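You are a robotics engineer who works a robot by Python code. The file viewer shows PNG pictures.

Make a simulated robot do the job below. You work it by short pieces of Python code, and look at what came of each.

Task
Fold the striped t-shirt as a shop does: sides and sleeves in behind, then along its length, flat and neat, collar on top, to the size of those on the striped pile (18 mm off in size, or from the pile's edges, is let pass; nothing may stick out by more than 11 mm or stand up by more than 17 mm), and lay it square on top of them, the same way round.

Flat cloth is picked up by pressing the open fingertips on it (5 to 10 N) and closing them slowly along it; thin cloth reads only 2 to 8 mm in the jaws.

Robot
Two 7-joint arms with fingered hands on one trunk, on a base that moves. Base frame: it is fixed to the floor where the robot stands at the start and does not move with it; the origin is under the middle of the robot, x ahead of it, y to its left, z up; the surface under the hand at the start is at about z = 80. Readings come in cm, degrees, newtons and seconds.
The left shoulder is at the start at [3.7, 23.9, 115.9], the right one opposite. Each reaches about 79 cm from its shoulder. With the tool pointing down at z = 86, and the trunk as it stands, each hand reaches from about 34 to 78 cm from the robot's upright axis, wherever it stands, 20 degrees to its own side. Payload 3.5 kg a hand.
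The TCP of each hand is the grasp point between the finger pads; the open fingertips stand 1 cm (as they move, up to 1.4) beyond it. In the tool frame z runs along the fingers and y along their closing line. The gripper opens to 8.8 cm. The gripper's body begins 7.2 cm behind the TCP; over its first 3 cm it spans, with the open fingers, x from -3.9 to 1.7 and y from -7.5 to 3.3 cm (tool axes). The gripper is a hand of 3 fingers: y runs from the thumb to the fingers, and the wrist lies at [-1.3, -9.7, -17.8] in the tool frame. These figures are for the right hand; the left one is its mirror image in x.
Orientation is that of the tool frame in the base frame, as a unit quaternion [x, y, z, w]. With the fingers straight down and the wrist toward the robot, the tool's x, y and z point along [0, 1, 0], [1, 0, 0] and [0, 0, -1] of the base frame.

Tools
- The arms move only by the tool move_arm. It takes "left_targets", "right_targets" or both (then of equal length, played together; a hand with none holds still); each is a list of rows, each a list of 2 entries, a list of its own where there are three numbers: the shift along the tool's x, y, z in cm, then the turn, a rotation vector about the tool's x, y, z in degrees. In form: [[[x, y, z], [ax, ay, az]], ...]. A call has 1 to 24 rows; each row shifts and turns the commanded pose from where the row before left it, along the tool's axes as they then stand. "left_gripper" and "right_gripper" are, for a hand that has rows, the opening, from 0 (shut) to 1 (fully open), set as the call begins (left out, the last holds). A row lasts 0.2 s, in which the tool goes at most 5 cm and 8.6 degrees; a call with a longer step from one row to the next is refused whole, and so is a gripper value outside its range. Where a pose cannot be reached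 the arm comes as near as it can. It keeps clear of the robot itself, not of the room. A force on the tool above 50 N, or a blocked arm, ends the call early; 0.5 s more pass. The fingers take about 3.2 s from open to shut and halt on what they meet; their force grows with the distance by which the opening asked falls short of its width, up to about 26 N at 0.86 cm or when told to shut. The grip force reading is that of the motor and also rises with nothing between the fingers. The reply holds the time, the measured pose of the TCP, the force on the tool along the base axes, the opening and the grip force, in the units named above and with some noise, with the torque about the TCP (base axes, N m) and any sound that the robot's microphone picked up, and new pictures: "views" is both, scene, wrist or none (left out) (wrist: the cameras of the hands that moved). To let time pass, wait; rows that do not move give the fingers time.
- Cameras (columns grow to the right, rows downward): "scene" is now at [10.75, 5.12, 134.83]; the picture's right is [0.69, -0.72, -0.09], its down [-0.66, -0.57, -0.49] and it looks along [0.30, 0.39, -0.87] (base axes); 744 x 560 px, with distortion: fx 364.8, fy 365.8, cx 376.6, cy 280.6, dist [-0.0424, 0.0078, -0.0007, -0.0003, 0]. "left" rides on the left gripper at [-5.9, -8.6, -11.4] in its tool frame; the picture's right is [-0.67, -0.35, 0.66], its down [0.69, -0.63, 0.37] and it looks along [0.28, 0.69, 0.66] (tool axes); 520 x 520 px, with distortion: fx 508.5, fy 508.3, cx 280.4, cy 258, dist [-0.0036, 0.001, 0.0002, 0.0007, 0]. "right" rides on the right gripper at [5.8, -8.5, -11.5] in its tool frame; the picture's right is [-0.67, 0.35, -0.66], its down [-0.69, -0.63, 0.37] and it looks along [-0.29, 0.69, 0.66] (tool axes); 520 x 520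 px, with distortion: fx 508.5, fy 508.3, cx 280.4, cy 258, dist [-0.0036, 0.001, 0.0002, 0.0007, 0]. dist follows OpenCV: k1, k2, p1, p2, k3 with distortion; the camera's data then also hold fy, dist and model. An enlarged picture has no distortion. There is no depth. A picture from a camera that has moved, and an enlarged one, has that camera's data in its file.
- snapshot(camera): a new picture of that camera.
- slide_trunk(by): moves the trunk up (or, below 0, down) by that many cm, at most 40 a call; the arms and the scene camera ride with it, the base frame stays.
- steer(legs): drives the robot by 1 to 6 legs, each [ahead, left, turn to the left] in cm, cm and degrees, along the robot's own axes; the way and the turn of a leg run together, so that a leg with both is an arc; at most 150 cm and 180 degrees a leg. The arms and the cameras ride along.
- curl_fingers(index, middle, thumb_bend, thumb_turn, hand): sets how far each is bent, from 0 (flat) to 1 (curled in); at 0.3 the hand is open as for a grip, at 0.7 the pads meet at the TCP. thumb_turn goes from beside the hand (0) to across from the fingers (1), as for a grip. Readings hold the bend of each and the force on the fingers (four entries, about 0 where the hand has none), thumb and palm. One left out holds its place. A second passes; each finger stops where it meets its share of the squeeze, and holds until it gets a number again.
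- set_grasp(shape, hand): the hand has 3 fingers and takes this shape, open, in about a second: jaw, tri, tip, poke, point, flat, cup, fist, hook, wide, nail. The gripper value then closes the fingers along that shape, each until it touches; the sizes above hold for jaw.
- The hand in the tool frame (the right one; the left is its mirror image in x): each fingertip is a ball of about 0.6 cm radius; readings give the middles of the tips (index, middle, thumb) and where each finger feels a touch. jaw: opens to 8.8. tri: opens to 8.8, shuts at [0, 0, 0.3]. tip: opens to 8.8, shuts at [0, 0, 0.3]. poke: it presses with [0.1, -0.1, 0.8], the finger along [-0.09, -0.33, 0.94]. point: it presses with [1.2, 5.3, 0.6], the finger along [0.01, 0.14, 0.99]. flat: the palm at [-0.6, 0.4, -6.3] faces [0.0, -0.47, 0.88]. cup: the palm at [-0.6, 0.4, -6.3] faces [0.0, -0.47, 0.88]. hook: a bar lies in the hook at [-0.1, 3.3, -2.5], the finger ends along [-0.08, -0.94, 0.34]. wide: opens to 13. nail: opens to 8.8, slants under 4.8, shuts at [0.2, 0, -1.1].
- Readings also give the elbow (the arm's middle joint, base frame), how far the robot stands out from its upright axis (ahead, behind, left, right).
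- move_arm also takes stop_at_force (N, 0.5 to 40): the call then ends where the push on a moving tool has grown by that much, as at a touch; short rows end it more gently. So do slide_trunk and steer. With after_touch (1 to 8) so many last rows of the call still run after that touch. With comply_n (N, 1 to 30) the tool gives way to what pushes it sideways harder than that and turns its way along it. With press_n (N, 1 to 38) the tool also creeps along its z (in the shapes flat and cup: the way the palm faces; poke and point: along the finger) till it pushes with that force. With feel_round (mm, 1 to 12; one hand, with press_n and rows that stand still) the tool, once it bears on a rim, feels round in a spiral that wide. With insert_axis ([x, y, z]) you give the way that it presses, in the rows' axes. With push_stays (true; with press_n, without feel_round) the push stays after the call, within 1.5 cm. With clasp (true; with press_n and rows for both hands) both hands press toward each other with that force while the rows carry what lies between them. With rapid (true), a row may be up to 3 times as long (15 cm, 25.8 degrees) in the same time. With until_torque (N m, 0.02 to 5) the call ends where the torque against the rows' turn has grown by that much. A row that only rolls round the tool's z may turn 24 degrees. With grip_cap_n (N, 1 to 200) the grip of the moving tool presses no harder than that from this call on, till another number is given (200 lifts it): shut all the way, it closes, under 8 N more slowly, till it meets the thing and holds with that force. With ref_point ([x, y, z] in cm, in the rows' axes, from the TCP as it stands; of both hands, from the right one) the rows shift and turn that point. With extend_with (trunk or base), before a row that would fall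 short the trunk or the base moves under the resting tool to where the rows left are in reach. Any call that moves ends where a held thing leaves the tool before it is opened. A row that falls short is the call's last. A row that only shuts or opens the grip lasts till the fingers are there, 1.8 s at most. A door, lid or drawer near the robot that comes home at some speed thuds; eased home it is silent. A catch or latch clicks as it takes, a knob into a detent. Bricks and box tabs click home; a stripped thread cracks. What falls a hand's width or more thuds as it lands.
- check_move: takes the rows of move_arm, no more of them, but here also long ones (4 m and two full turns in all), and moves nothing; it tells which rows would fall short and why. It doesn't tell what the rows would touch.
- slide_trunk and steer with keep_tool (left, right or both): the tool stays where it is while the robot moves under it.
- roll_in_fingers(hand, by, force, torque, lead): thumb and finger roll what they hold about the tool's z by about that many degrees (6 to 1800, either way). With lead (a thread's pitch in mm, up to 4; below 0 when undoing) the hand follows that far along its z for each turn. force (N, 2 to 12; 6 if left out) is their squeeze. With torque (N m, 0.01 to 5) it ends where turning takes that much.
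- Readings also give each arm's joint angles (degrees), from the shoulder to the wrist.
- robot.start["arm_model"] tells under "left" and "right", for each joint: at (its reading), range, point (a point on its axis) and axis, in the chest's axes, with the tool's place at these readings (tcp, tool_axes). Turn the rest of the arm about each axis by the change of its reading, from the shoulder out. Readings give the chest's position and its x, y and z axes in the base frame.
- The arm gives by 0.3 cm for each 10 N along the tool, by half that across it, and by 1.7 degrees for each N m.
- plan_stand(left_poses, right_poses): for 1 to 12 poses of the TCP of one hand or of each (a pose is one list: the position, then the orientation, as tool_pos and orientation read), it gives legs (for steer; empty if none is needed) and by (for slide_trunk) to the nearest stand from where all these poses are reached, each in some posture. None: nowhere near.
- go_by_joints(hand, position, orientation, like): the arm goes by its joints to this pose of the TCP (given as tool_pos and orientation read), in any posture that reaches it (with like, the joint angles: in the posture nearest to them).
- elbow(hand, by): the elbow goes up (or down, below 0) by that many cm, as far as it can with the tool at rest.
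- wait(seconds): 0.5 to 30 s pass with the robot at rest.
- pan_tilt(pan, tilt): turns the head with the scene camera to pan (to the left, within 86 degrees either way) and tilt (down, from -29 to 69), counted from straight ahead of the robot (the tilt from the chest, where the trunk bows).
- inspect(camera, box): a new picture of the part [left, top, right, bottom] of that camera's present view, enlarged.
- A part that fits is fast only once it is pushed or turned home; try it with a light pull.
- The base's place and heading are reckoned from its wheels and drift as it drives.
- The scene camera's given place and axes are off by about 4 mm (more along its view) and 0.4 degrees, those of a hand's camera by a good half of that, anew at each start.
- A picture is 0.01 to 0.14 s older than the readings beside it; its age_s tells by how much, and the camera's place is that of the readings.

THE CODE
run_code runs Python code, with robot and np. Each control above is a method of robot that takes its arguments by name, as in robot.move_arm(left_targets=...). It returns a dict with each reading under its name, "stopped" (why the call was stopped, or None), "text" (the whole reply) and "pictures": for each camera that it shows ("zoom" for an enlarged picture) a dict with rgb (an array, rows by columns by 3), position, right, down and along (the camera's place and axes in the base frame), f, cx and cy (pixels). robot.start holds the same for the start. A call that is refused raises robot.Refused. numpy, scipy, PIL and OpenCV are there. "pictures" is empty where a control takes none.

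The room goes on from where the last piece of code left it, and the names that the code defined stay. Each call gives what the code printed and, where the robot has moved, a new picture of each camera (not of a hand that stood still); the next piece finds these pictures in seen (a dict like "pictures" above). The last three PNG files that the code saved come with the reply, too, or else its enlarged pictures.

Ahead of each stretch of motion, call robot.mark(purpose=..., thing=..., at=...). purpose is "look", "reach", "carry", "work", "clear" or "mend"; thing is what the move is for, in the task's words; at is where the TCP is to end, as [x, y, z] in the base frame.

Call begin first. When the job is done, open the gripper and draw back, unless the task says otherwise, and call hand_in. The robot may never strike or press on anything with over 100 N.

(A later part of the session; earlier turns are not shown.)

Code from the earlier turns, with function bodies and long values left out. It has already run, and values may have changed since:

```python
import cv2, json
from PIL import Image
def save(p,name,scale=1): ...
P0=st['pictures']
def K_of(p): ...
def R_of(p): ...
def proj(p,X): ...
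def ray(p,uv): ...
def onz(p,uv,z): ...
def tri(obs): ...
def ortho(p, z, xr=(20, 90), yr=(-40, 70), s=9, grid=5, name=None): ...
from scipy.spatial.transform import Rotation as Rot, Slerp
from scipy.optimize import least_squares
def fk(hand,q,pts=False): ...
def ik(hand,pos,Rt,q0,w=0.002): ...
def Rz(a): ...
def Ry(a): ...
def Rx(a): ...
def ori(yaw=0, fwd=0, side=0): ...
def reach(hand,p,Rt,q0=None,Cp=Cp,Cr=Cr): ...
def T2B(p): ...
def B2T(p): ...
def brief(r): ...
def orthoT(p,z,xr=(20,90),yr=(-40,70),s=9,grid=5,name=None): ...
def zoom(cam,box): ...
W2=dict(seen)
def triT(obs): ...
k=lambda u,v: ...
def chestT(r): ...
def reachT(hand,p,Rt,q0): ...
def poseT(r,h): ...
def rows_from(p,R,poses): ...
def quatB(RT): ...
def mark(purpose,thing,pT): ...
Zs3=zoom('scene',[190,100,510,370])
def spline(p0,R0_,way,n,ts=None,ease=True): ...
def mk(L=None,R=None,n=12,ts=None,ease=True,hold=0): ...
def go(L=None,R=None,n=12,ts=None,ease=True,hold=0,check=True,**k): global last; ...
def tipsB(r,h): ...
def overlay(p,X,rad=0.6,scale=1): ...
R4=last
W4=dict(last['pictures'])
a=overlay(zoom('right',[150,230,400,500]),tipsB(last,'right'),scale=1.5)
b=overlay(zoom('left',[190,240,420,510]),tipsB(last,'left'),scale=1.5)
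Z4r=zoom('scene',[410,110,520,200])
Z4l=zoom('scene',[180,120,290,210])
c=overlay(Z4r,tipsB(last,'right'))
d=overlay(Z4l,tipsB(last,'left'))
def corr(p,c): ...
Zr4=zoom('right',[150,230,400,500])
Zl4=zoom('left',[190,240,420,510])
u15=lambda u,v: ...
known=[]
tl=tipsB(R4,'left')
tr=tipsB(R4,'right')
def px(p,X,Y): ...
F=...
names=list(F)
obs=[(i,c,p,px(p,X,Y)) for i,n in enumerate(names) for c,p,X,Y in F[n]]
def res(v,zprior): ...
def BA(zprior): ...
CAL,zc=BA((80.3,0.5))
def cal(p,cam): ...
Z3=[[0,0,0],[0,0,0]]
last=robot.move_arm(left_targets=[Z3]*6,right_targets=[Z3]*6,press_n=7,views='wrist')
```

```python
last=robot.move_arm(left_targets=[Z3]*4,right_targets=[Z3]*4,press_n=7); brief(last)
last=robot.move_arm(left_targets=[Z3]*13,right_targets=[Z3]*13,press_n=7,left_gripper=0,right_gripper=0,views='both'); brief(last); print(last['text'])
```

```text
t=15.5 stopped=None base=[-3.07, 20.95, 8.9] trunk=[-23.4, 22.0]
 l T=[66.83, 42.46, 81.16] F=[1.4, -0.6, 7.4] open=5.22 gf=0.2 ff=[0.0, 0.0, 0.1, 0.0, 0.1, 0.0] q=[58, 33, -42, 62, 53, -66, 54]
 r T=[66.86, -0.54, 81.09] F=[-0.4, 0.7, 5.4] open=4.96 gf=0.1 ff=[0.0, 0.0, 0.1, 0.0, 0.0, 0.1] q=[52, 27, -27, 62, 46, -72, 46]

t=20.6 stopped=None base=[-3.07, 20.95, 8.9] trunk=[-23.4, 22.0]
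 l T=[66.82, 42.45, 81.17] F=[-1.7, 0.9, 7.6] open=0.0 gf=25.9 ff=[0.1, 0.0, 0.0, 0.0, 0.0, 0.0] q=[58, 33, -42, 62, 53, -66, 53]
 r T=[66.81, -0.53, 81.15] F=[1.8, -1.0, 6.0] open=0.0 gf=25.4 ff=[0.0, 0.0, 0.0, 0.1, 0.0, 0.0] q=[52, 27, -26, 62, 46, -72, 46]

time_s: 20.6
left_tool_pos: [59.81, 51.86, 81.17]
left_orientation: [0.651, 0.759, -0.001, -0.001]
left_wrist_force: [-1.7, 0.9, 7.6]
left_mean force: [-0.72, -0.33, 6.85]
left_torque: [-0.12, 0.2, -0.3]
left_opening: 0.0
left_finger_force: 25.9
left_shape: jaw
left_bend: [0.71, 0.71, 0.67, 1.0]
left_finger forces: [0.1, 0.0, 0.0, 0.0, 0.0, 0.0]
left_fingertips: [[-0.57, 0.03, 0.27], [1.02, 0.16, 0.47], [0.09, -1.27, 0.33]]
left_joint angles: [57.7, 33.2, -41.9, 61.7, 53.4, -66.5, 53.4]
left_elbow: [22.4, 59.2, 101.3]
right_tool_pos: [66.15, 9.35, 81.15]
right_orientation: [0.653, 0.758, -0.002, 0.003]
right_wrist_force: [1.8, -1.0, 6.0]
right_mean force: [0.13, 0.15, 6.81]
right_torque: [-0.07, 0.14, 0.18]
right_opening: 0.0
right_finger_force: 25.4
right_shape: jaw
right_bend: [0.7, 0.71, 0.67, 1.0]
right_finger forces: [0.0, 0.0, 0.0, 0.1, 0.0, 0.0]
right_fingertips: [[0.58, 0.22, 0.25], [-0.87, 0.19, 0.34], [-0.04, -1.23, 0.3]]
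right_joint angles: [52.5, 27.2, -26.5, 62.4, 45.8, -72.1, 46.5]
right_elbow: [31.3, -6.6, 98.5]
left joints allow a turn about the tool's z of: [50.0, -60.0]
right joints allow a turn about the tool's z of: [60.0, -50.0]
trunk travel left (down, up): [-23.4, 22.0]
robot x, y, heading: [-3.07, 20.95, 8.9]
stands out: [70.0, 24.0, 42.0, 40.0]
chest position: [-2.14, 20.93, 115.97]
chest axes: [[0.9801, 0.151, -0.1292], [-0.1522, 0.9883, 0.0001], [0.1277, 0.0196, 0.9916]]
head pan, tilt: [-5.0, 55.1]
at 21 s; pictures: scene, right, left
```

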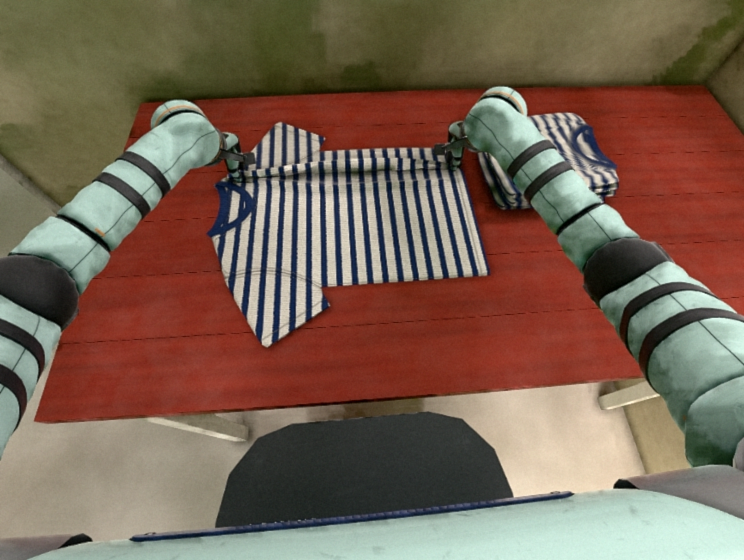

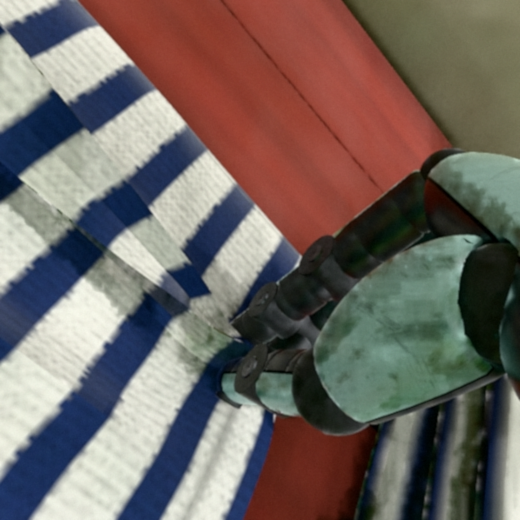

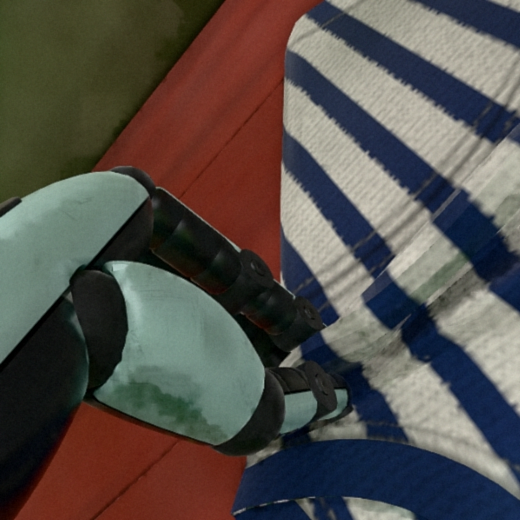

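```python
a=zoom('right',[130,250,330,450]); b=zoom('left',[240,260,440,460])
Image.fromarray(np.hstack([b['rgb'],a['rgb']]).astype(np.uint8)).save('a.png')
c=zoom('scene',[190,100,510,370]); orthoT(cal(c,'scene'),80.6,xr=(25,87),yr=(-6,52),s=16,grid=2,name='b.png')
d=zoom('scene',[380,120,500,210]); save(d,'c.png')
```

```text
at 21 s; pictures: a.png, b.png, c.png
```

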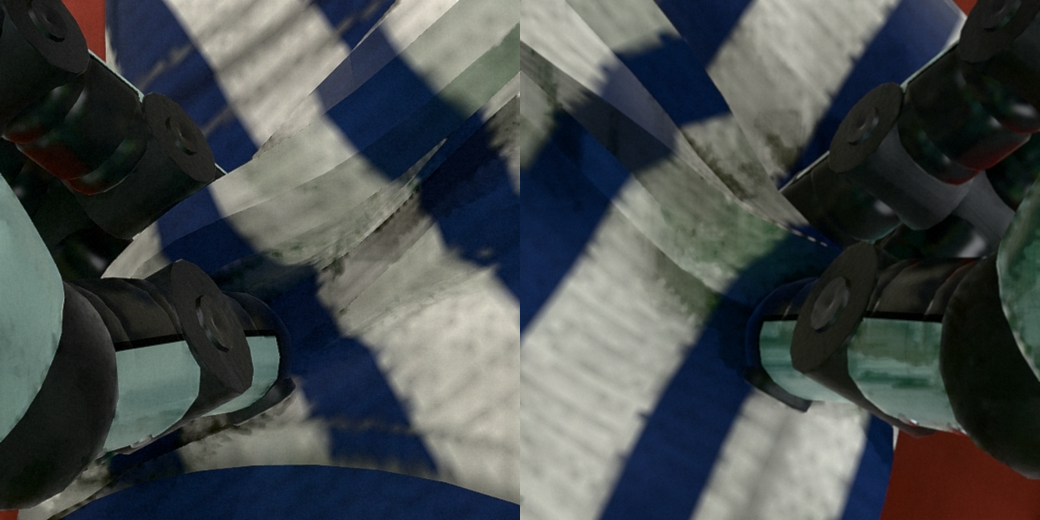

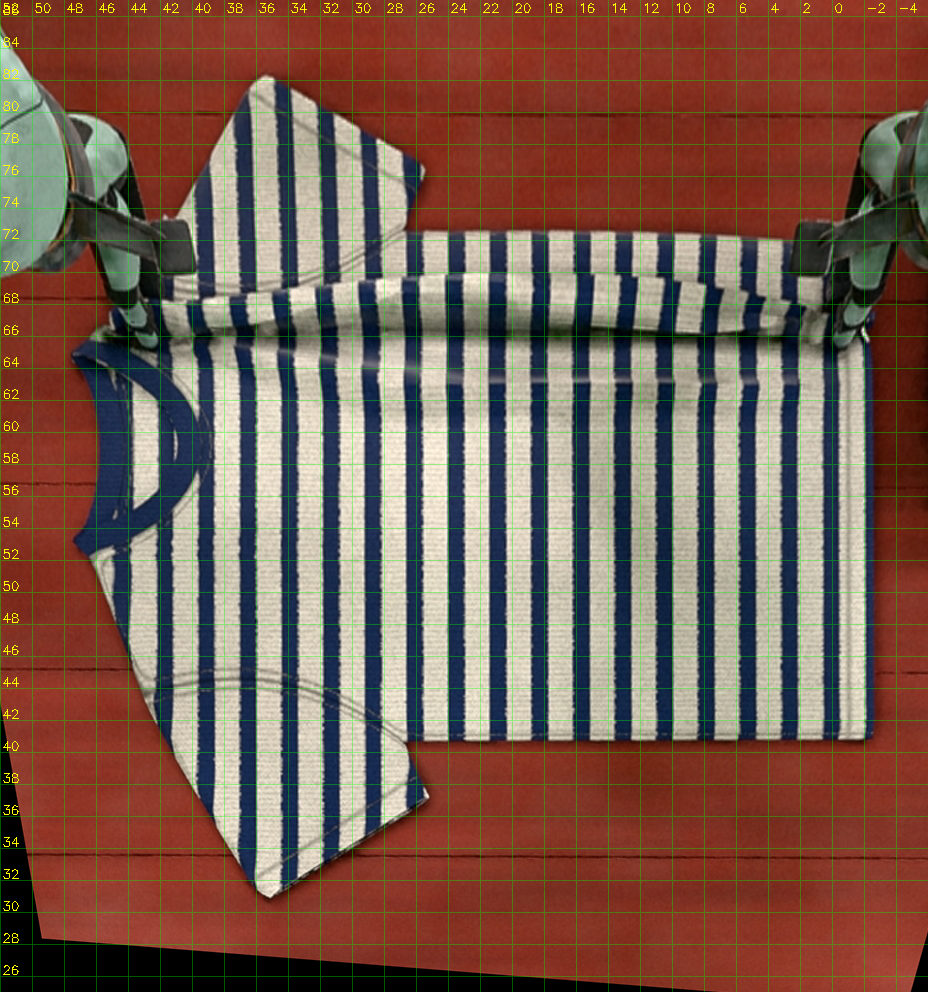

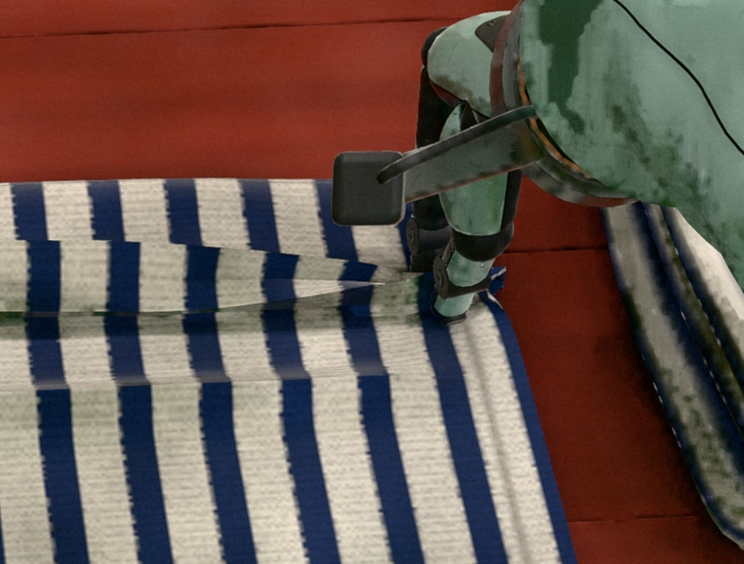

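```python
mark('work','striped t-shirt: turn over and fold first side',(77,42.6,120))
def both(way,yl=42.55,yr=-0.6):
    return dict(L=[((x,yl,z),ori(0,f)) for x,z,f in way],R=[((x,yr,z),ori(0,f)) for x,z,f in way])
go(**both([(67,86,2),(69,97,12)]),n=8,views='both')
```

```text
t=22.7 stopped=None base=[-3.07, 20.95, 8.9] trunk=[-23.4, 22.0]
 l T=[69.03, 42.56, 96.67] F=[-0.3, -2.1, -0.1] open=0.0 gf=26.5 ff=[0.0, 0.0, 0.1, 0.0, 0.0, 0.0] q=[62, 41, -35, 79, 55, -78, 60]
 r T=[69.01, -0.69, 96.57] F=[-0.5, 0.1, -2.4] open=0.0 gf=25.9 ff=[0.0, 0.0, 0.1, 0.1, 0.0, 0.0] q=[57, 32, -20, 79, 49, -85, 53]
at 23 s; pictures: scene, right, left
```

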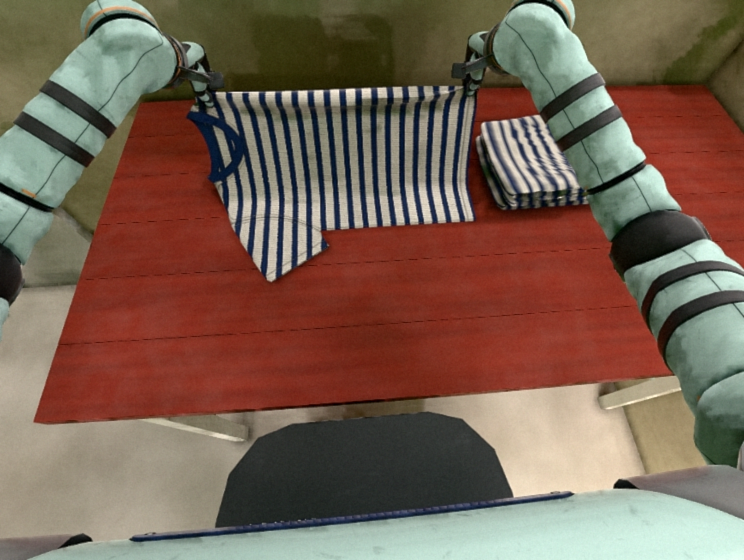

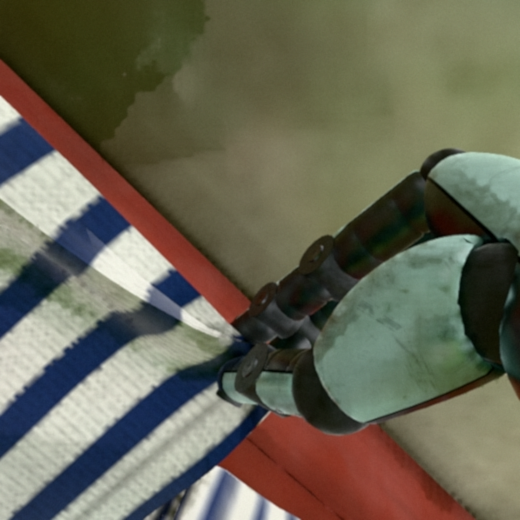

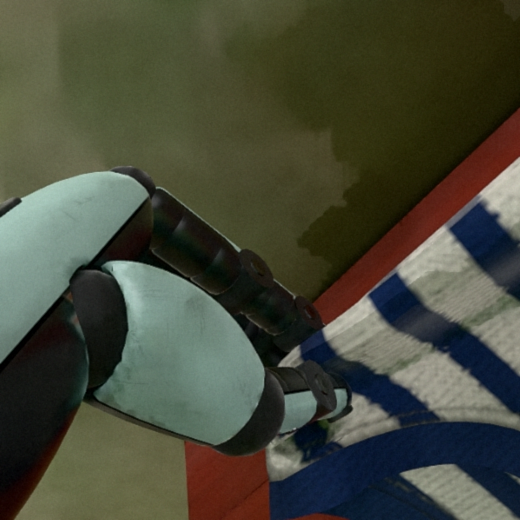

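```python
go(**both([(73,109,28),(77.5,120,42)]),n=10,views='scene')
a=zoom('scene',[160,0,520,270]); save(a,'a.png',1.3)
```

```text
t=26.3 stopped=None base=[-3.07, 20.95, 8.9] trunk=[-23.4, 22.0]
 l T=[77.38, 42.59, 120.02] F=[-0.9, -0.6, -1.0] open=0.0 gf=25.7 ff=[0.1, 0.0, 0.0, 0.0, 0.0, 0.0] q=[80, 41, -31, 68, 38, -59, 54]
 r T=[77.46, -0.61, 120.05] F=[-1.1, 1.7, -1.6] open=0.0 gf=26.3 ff=[0.0, 0.0, 0.0, 0.0, 0.0, 0.0] q=[77, 35, -18, 68, 34, -62, 46]
at 27 s; pictures: scene, right, left, a.png
```

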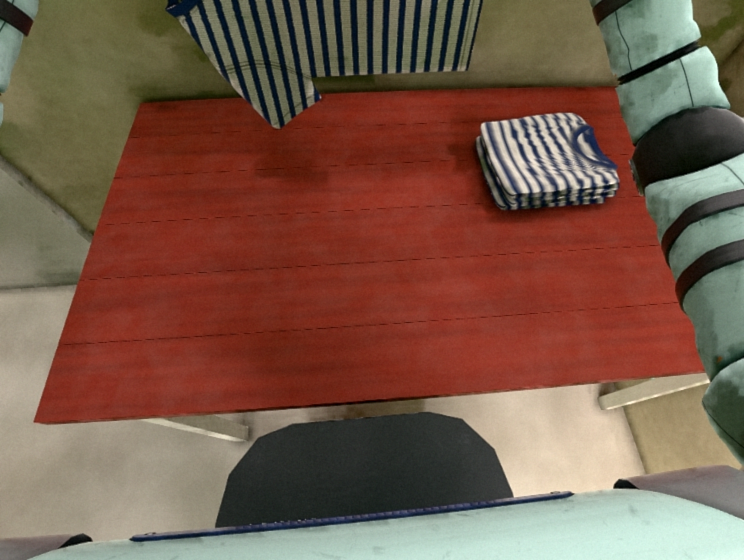

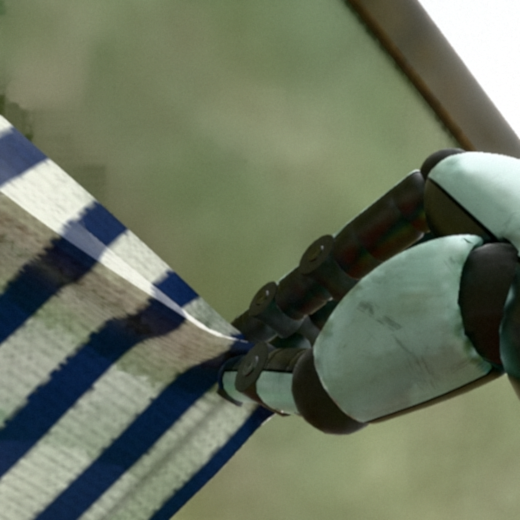

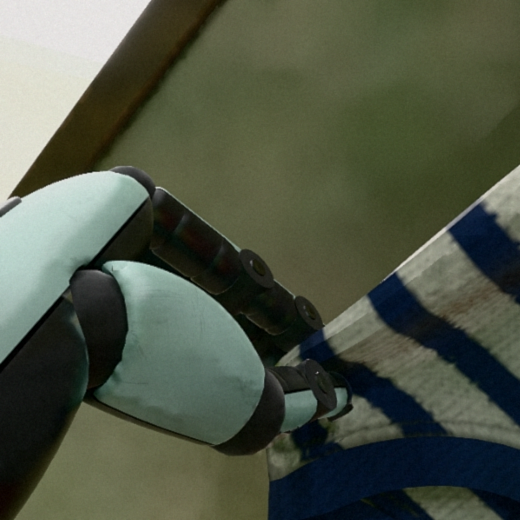

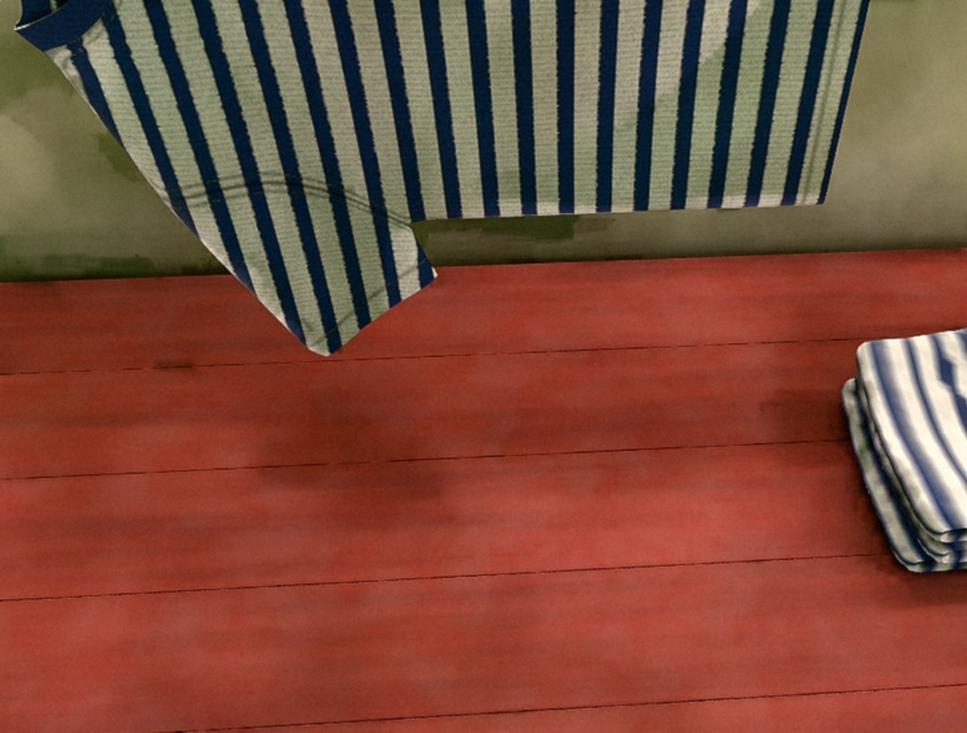

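```python
def onY(p,uv,Y):
    v=B2T(ray(p,uv)); o=B2T(p['position']); t=(Y-o[1])/v[:,1]; return o+v*t[:,None]
def onX(p,uv,X):
    v=B2T(ray(p,uv)); o=B2T(p['position']); t=(X-o[0])/v[:,0]; return o+v*t[:,None]
print(onX(cal(a,'scene'),[(325/1.3,355/1.3),(824/1.3,204/1.3)],78.5).round(1))
mark('work','striped t-shirt: turn over and fold first side',(38,42.6,82.3))
go(**both([(74.5,117,42),(65,108.5,40),(54,98,37),(45,89,35),(40.5,84.5,33),(38,82.4,33)]),n=24,views='both')
```

```text
[[78.5 35.1 82.3]
 [78.5 -3.2 93.3]]
t=33.0 stopped=None base=[-3.07, 20.95, 8.9] trunk=[-23.4, 22.0]
 l T=[37.96, 42.54, 82.41] F=[-0.4, -0.7, 1.4] open=0.0 gf=26.3 ff=[0.0, 0.0, 0.0, 0.1, 0.1, 0.0] q=[-1, 50, -42, 134, -20, -70, 96]
 r T=[37.81, -0.57, 82.53] F=[0.9, 0.3, -0.1] open=0.0 gf=26.1 ff=[0.0, 0.0, 0.1, 0.0, 0.1, 0.0] q=[-13, 37, -28, 135, -19, -57, 75]
at 33 s; pictures: scene, right, left
```

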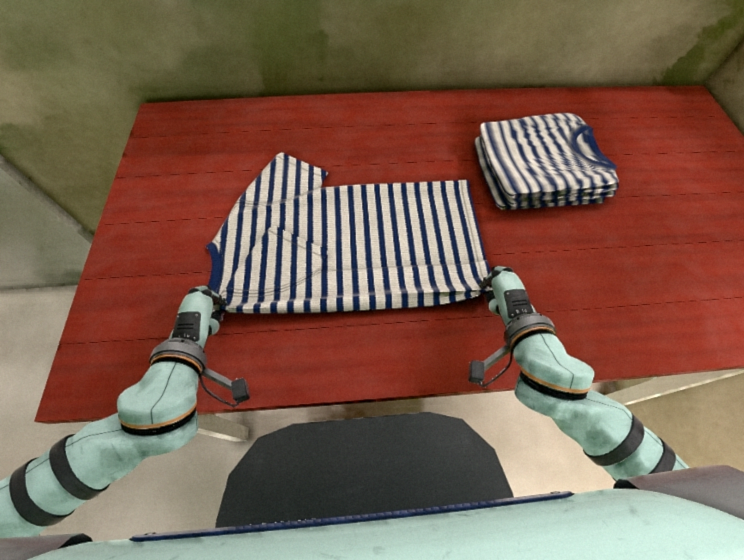

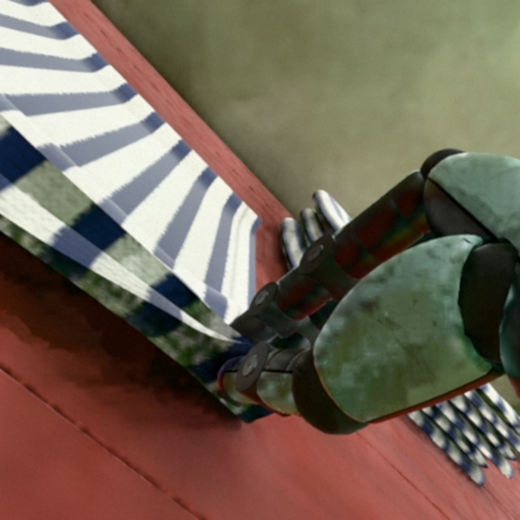

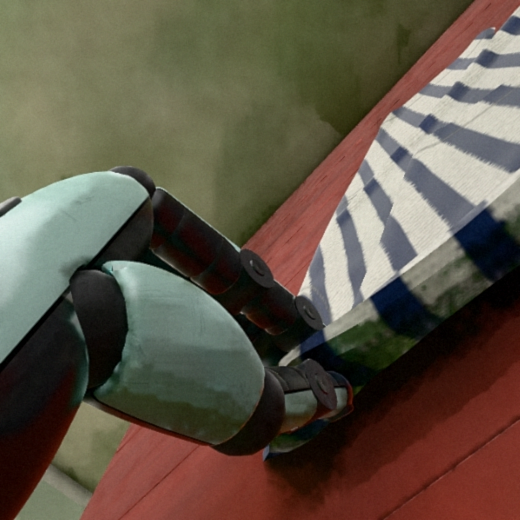

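```python
c=zoom('scene',[180,120,520,350]); save(c,'a.png',1.5); orthoT(cal(c,'scene'),80.6,xr=(30,80),yr=(-6,52),s=18,grid=2,name='b.png')
```

```text
at 33 s; pictures: a.png, b.png
```

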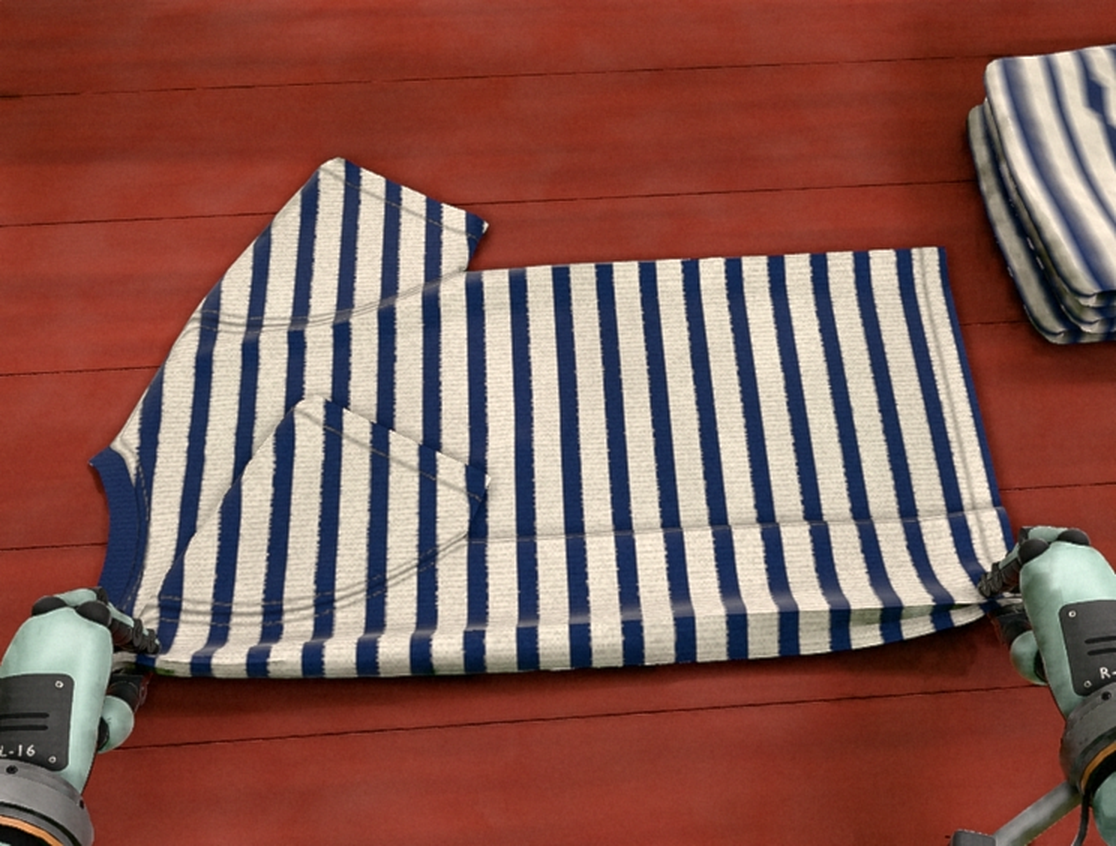

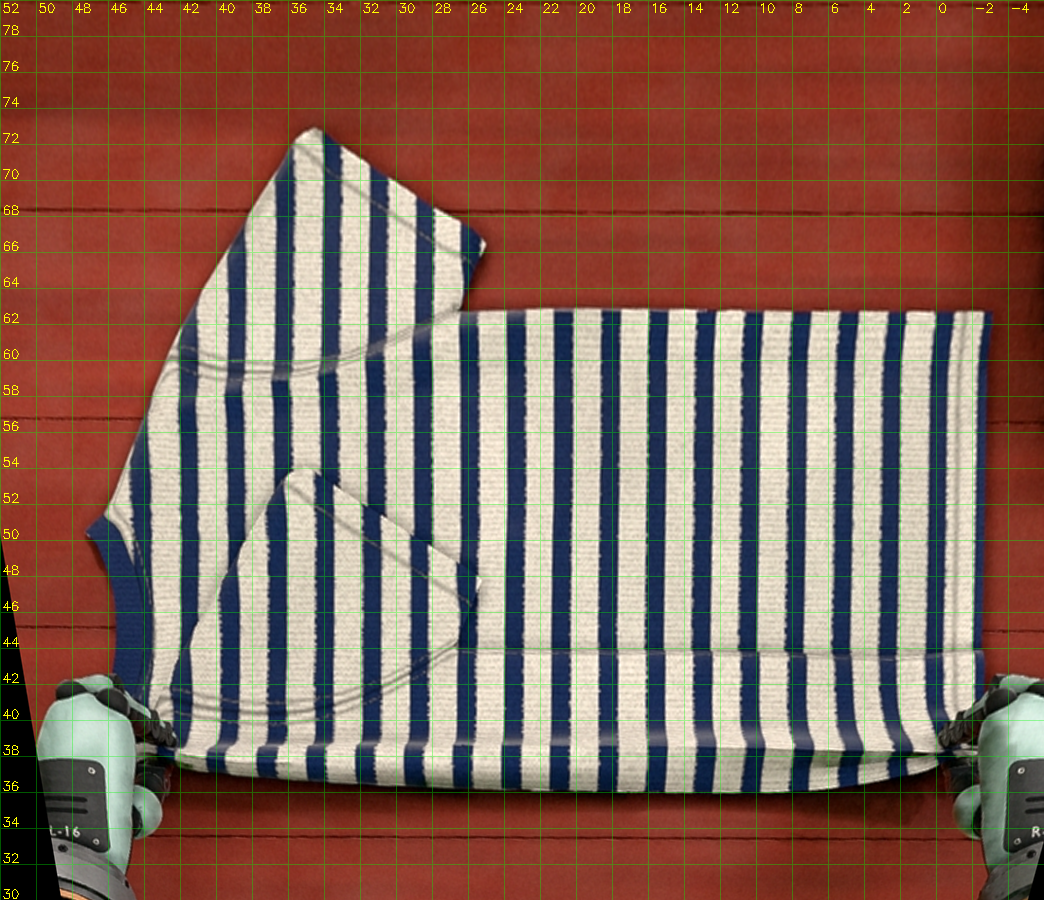

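```python
mark('clear','first side fold',(36,42.5,90))
last=robot.move_arm(left_targets=[Z3]*5,right_targets=[Z3]*5,left_gripper=0.3,right_gripper=0.3); brief(last)
go(L=[((36.3,42.6,84.5),ori(0,32)),((37,42.6,91),ori(0,24))],R=[((36.2,-0.6,84.5),ori(0,32)),((37,-0.6,91),ori(0,24))],n=6,views='wrist')
c=zoom('scene',[180,120,520,350]); save(c,'a.png',1.5); orthoT(cal(c,'scene'),80.6,xr=(30,80),yr=(-6,52),s=18,grid=2,name='b.png')
```

```text
t=35.7 stopped=None base=[-3.07, 20.95, 8.9] trunk=[-23.4, 22.0]
 l T=[37.95, 42.55, 82.41] F=[-0.5, -0.3, 1.4] open=2.67 gf=0.1 ff=[0.1, 0.1, 0.0, 0.0, 0.0, 0.1] q=[-1, 50, -42, 134, -20, -70, 96]
 r T=[37.84, -0.57, 82.42] F=[0.8, -1.0, -0.8] open=2.58 gf=0.1 ff=[0.0, 0.0, 0.0, 0.0, 0.1, 0.0] q=[-13, 37, -28, 134, -20, -57, 75]

left hand would fall short: row 4, 5, 6 (row 4: joint 4 at its end (1 is at the shoulder); short by 1.7 cm and 2.0 degrees; the last pose is in reach with the trunk moved by 5.0 cm; with extend_with the robot looks for a place from which the rows are in reach)
right hand would fall short: row 4, 5, 6 (row 4: joint 4 at its end (1 is at the shoulder); short by 1.7 cm and 2.0 degrees; the last pose is in reach with the trunk moved by 5.0 cm; with extend_with the robot looks for a place from which the rows are in reach)
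left fingertips at the last pose, as now bent (base frame): [[32.2, 47.4, 91.5], [32.0, 48.8, 91.5], [28.5, 47.3, 89.9]]
right fingertips at the last pose, as now bent (base frame): [[38.5, 5.6, 91.4], [38.7, 4.2, 91.5], [35.0, 4.6, 90.0]]
Traceback (most recent call last):
  File "code24", line 4, in <module>
    go(L=[((36.3,42.6,84.5),ori(0,32)),((37,42.6,91),ori(0,24))],R=[((36.2,-0.6,84.5),ori(0,32)),((37,-0.6,91),ori(0,24))],n=6,views='wrist')
    ~~^^^^^^^^^^^^^^^^^^^^^^^^^^^^^^^^^^^^^^^^^^^^^^^^^^^^^^^^^^^^^^^^^^^^^^^^^^^^^^^^^^^^^^^^^^^^^^^^^^^^^^^^^^^^^^^^^^^^^^^^^^^^^^^^^^^^^^^
  File "code14", line 31, in go
    if 'short' in t: print(t); raise RuntimeError('falls short')
                               ^^^^^^^^^^^^^^^^^^^^^^^^^^^^^^^^^
RuntimeError: falls short
at 36 s; pictures: scene, right, left
```

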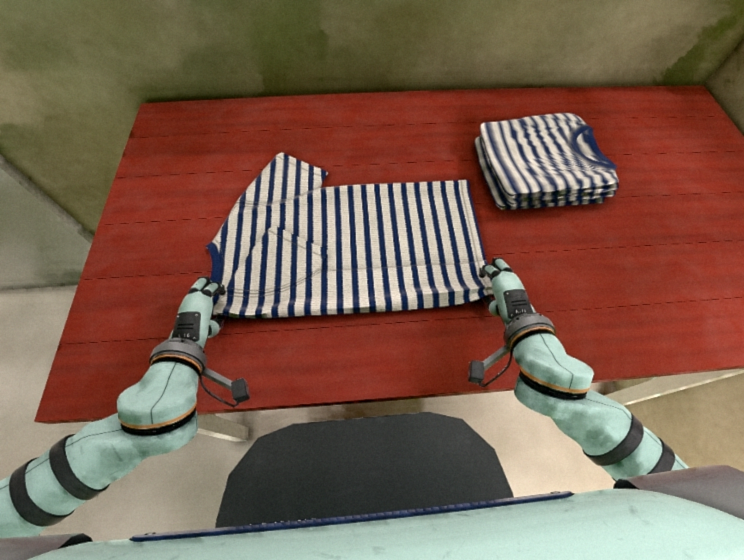

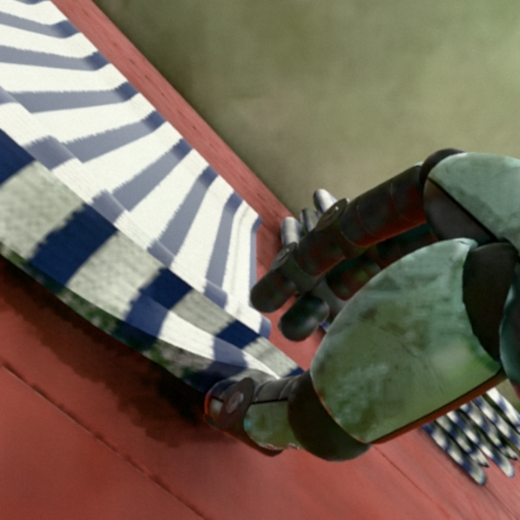

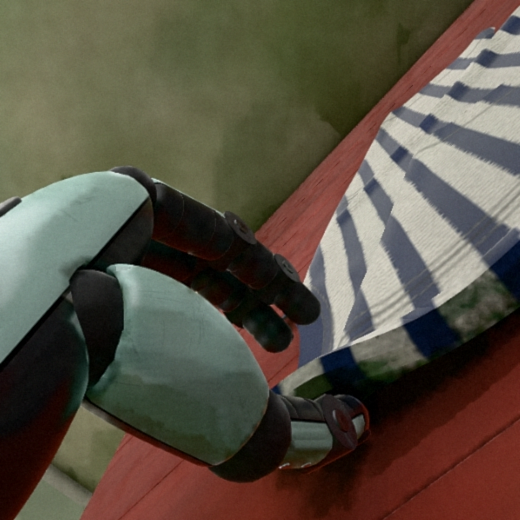

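```python
mark('clear','first side fold',(42,46,90))
go(L=[((35.9,43.2,83.6),ori(0,28)),((35.9,45.2,86.0),ori(0,17)),((42,46,90),ori(0,8))],R=[((35.8,-1.2,83.6),ori(0,28)),((35.8,-3.2,86.0),ori(0,17)),((42,-4,90),ori(0,8))],n=8,ts=[1,2,3.2],views='wrist')
c=zoom('scene',[180,120,520,350]); save(c,'a.png',1.5); orthoT(cal(c,'scene'),80.6,xr=(30,80),yr=(-6,52),s=18,grid=2,name='b.png'); Zs5=c
```

```text
left hand would fall short: row 5 (row 5: joint 4 at its end (1 is at the shoulder); short by 1.5 cm and 5.0 degrees; another posture of the arm reaches the last pose; with extend_with the robot looks for a place from which the rows are in reach)
right hand would fall short: row 5, 6 (row 5: joint 4 at its end (1 is at the shoulder); short by 1.5 cm and 5.0 degrees; another posture of the arm reaches the last pose; with extend_with the robot looks for a place from which the rows are in reach)
left fingertips at the last pose, as now bent (base frame): [[36.7, 51.5, 89.9], [36.5, 52.9, 89.9], [32.7, 51.4, 89.4]]
right fingertips at the last pose, as now bent (base frame): [[44.0, 3.0, 89.9], [44.2, 1.6, 90.0], [40.2, 2.0, 89.5]]
Traceback (most recent call last):
  File "code25", line 3, in <module>
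    go(L=[((35.9,43.2,83.6),ori(0,28)),((35.9,45.2,86.0),ori(0,17)),((42,46,90),ori(0,8))],R=[((35.8,-1.2,83.6),ori(0,28)),((35.8,-3.2,86.0),ori(0,17)),((42,-4,90),ori(0,8))],n=8,ts=[1,2,3.2],views='wrist')
    ~~^^^^^^^^^^^^^^^^^^^^^^^^^^^^^^^^^^^^^^^^^^^^^^^^^^^^^^^^^^^^^^^^^^^^^^^^^^^^^^^^^^^^^^^^^^^^^^^^^^^^^^^^^^^^^^^^^^^^^^^^^^^^^^^^^^^^^^^^^^^^^^^^^^^^^^^^^^^^^^^^^^^^^^^^^^^^^^^^^^^^^^^^^^^^^^^^^^^^^^^^
  File "code14", line 31, in go
    if 'short' in t: print(t); raise RuntimeError('falls short')
                               ^^^^^^^^^^^^^^^^^^^^^^^^^^^^^^^^^
RuntimeError: falls short
at 36 s; pictures: scene
```

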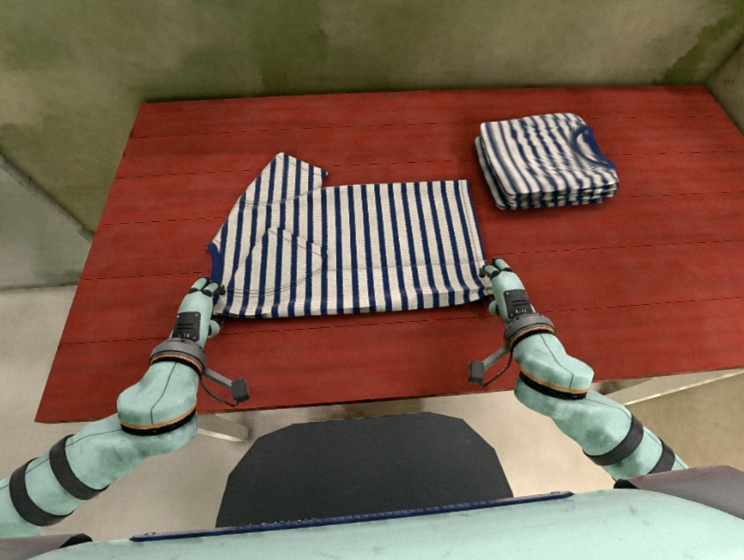

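```python
go(L=[((36.0,43.8,83.0),ori(0,29)),((36.5,47.2,84.2),ori(0,23)),((45,47,89),ori(0,10))],R=[((35.9,-1.8,83.0),ori(0,29)),((36.5,-5.2,84.2),ori(0,23)),((45,-4,89),ori(0,10))],n=8,ts=[1,2,3.4],views='wrist')
c=zoom('scene',[180,120,520,350]); save(c,'a.png',1.5); orthoT(cal(c,'scene'),80.6,xr=(30,80),yr=(-6,52),s=18,grid=2,name='b.png'); Zs5=c
```

```text
t=38.3 stopped=None base=[-3.07, 20.95, 8.9] trunk=[-23.4, 22.0]
 l T=[45.01, 47.06, 88.95] F=[0.3, -0.5, 0.8] open=2.64 gf=0.1 ff=[0.1, 0.0, 0.0, 0.0, 0.0, 0.0] q=[24, 65, -30, 133, 47, -85, 87]
 r T=[45.08, -3.97, 89.07] F=[0.6, 1.0, -0.5] open=2.58 gf=0.1 ff=[0.0, 0.0, 0.0, 0.0, 0.0, 0.0] q=[16, 49, -18, 133, 49, -95, 75]
at 38 s; pictures: scene, right, left, a.png, b.png
```

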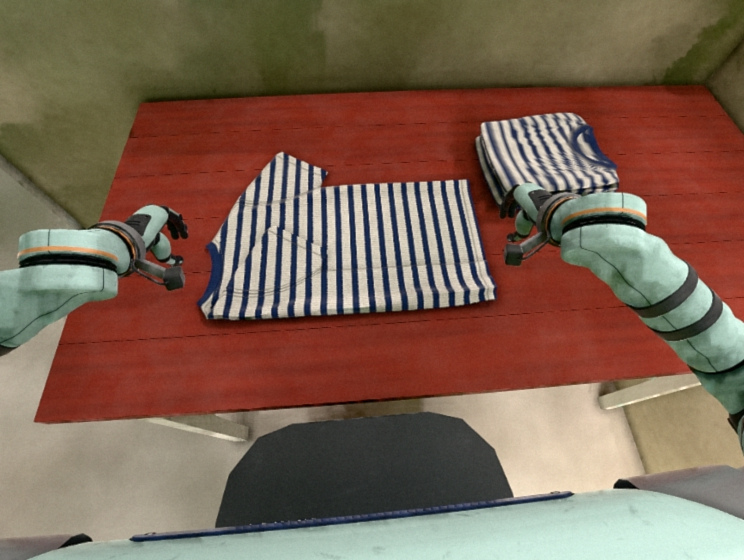

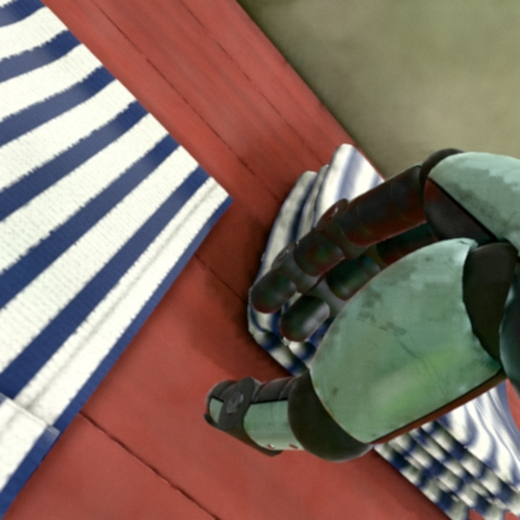

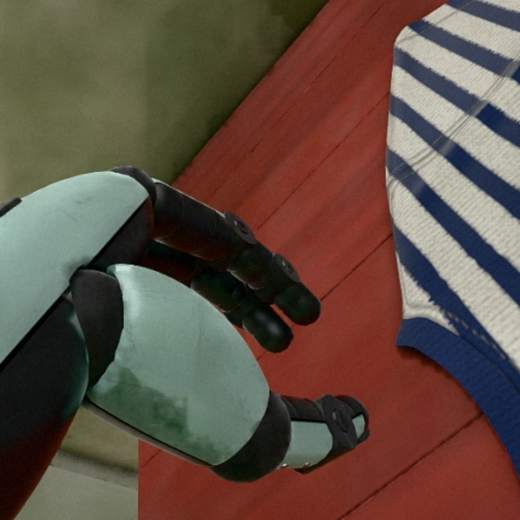

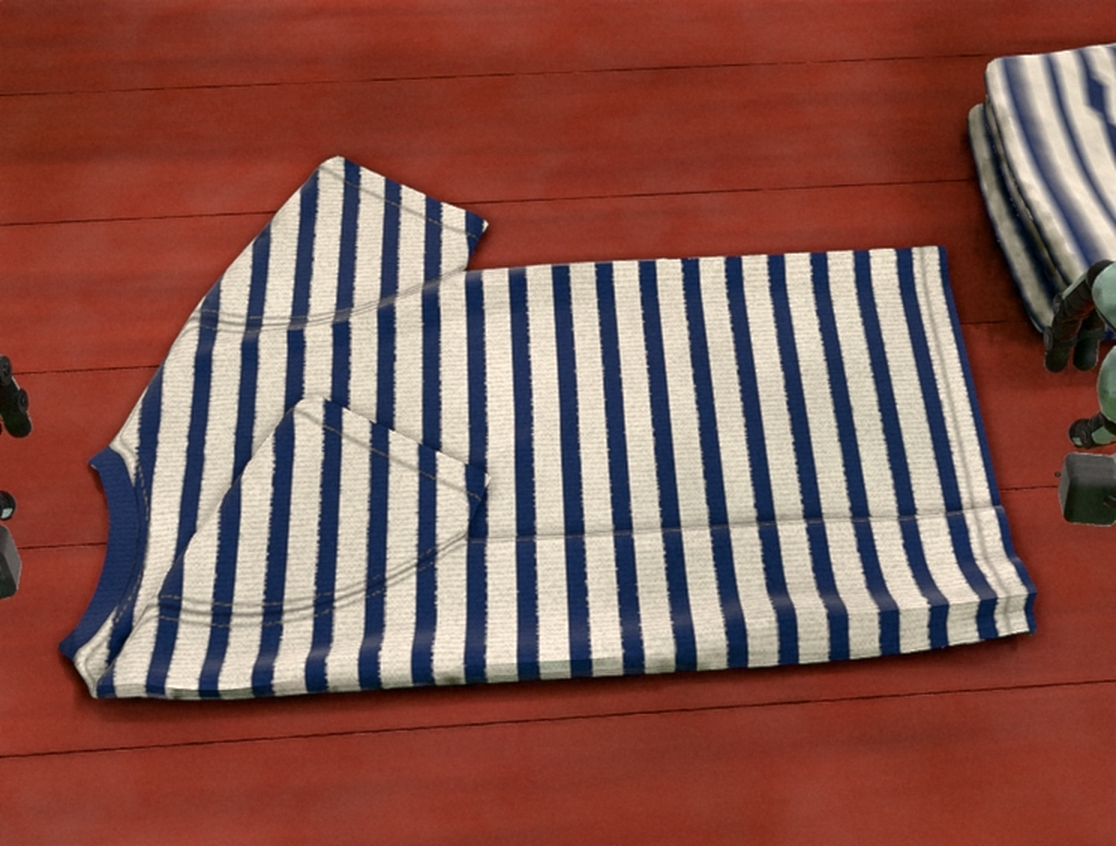

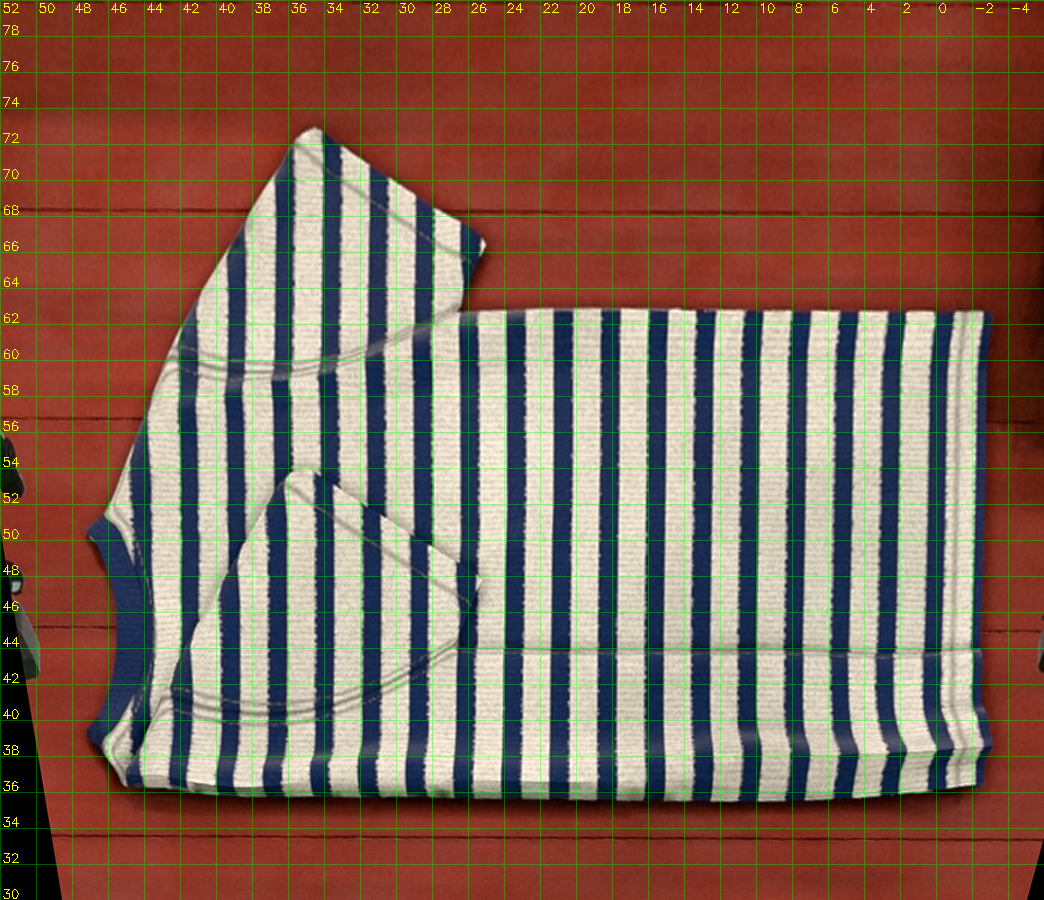

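```python
mark('reach','far sleeve and hem corner of the striped t-shirt',(69.3,34.3,81.1))
go(L=[((58,40,89.5),ori(0,4)),((67.5,35,86.5),ori()),((69.3,34.3,83.2),ori())],R=[((52,-2,89),ori(0,4)),((59,-1.1,86.5),ori()),((60.3,-1.0,83.2),ori())],n=11,ts=[0.48,0.85,1],left_gripper=0.4,right_gripper=0.33,views='wrist')
def tipsT(r,h): return B2T(tipsB(r,h))
print(tipsT(last,'left').round(2),tipsT(last,'right').round(2))
a=orthoT(cal(last['pictures']['left'],'left'),80.5,xr=(62,76),yr=(26,40),s=40,grid=1)
b=orthoT(cal(last['pictures']['right'],'right'),80.5,xr=(53,67),yr=(-6,8),s=40,grid=1)
Image.fromarray(np.hstack([a,b])).save('a.png')
```

```text
t=41.7 stopped=None base=[-3.06, 20.95, 8.9] trunk=[-23.4, 22.0]
 l T=[69.18, 34.12, 83.22] F=[0.6, -0.8, -0.3] open=3.39 gf=0.1 ff=[0.0, 0.1, 0.1, 0.0, 0.1, 0.1] q=[67, 22, -44, 51, 52, -68, 56]
 r T=[60.24, -1.07, 83.16] F=[0.5, 0.4, 1.3] open=2.75 gf=0.0 ff=[0.0, 0.0, 0.0, 0.0, 0.1, 0.0] q=[42, 35, -27, 88, 51, -85, 60]

[[71.53 33.55 82.92]
 [71.58 35.   82.8 ]
 [66.85 34.03 82.95]] [[62.26 -0.61 82.84]
 [62.25 -2.01 82.88]
 [58.16 -1.09 82.98]]
at 42 s; pictures: scene, right, left, a.png
```

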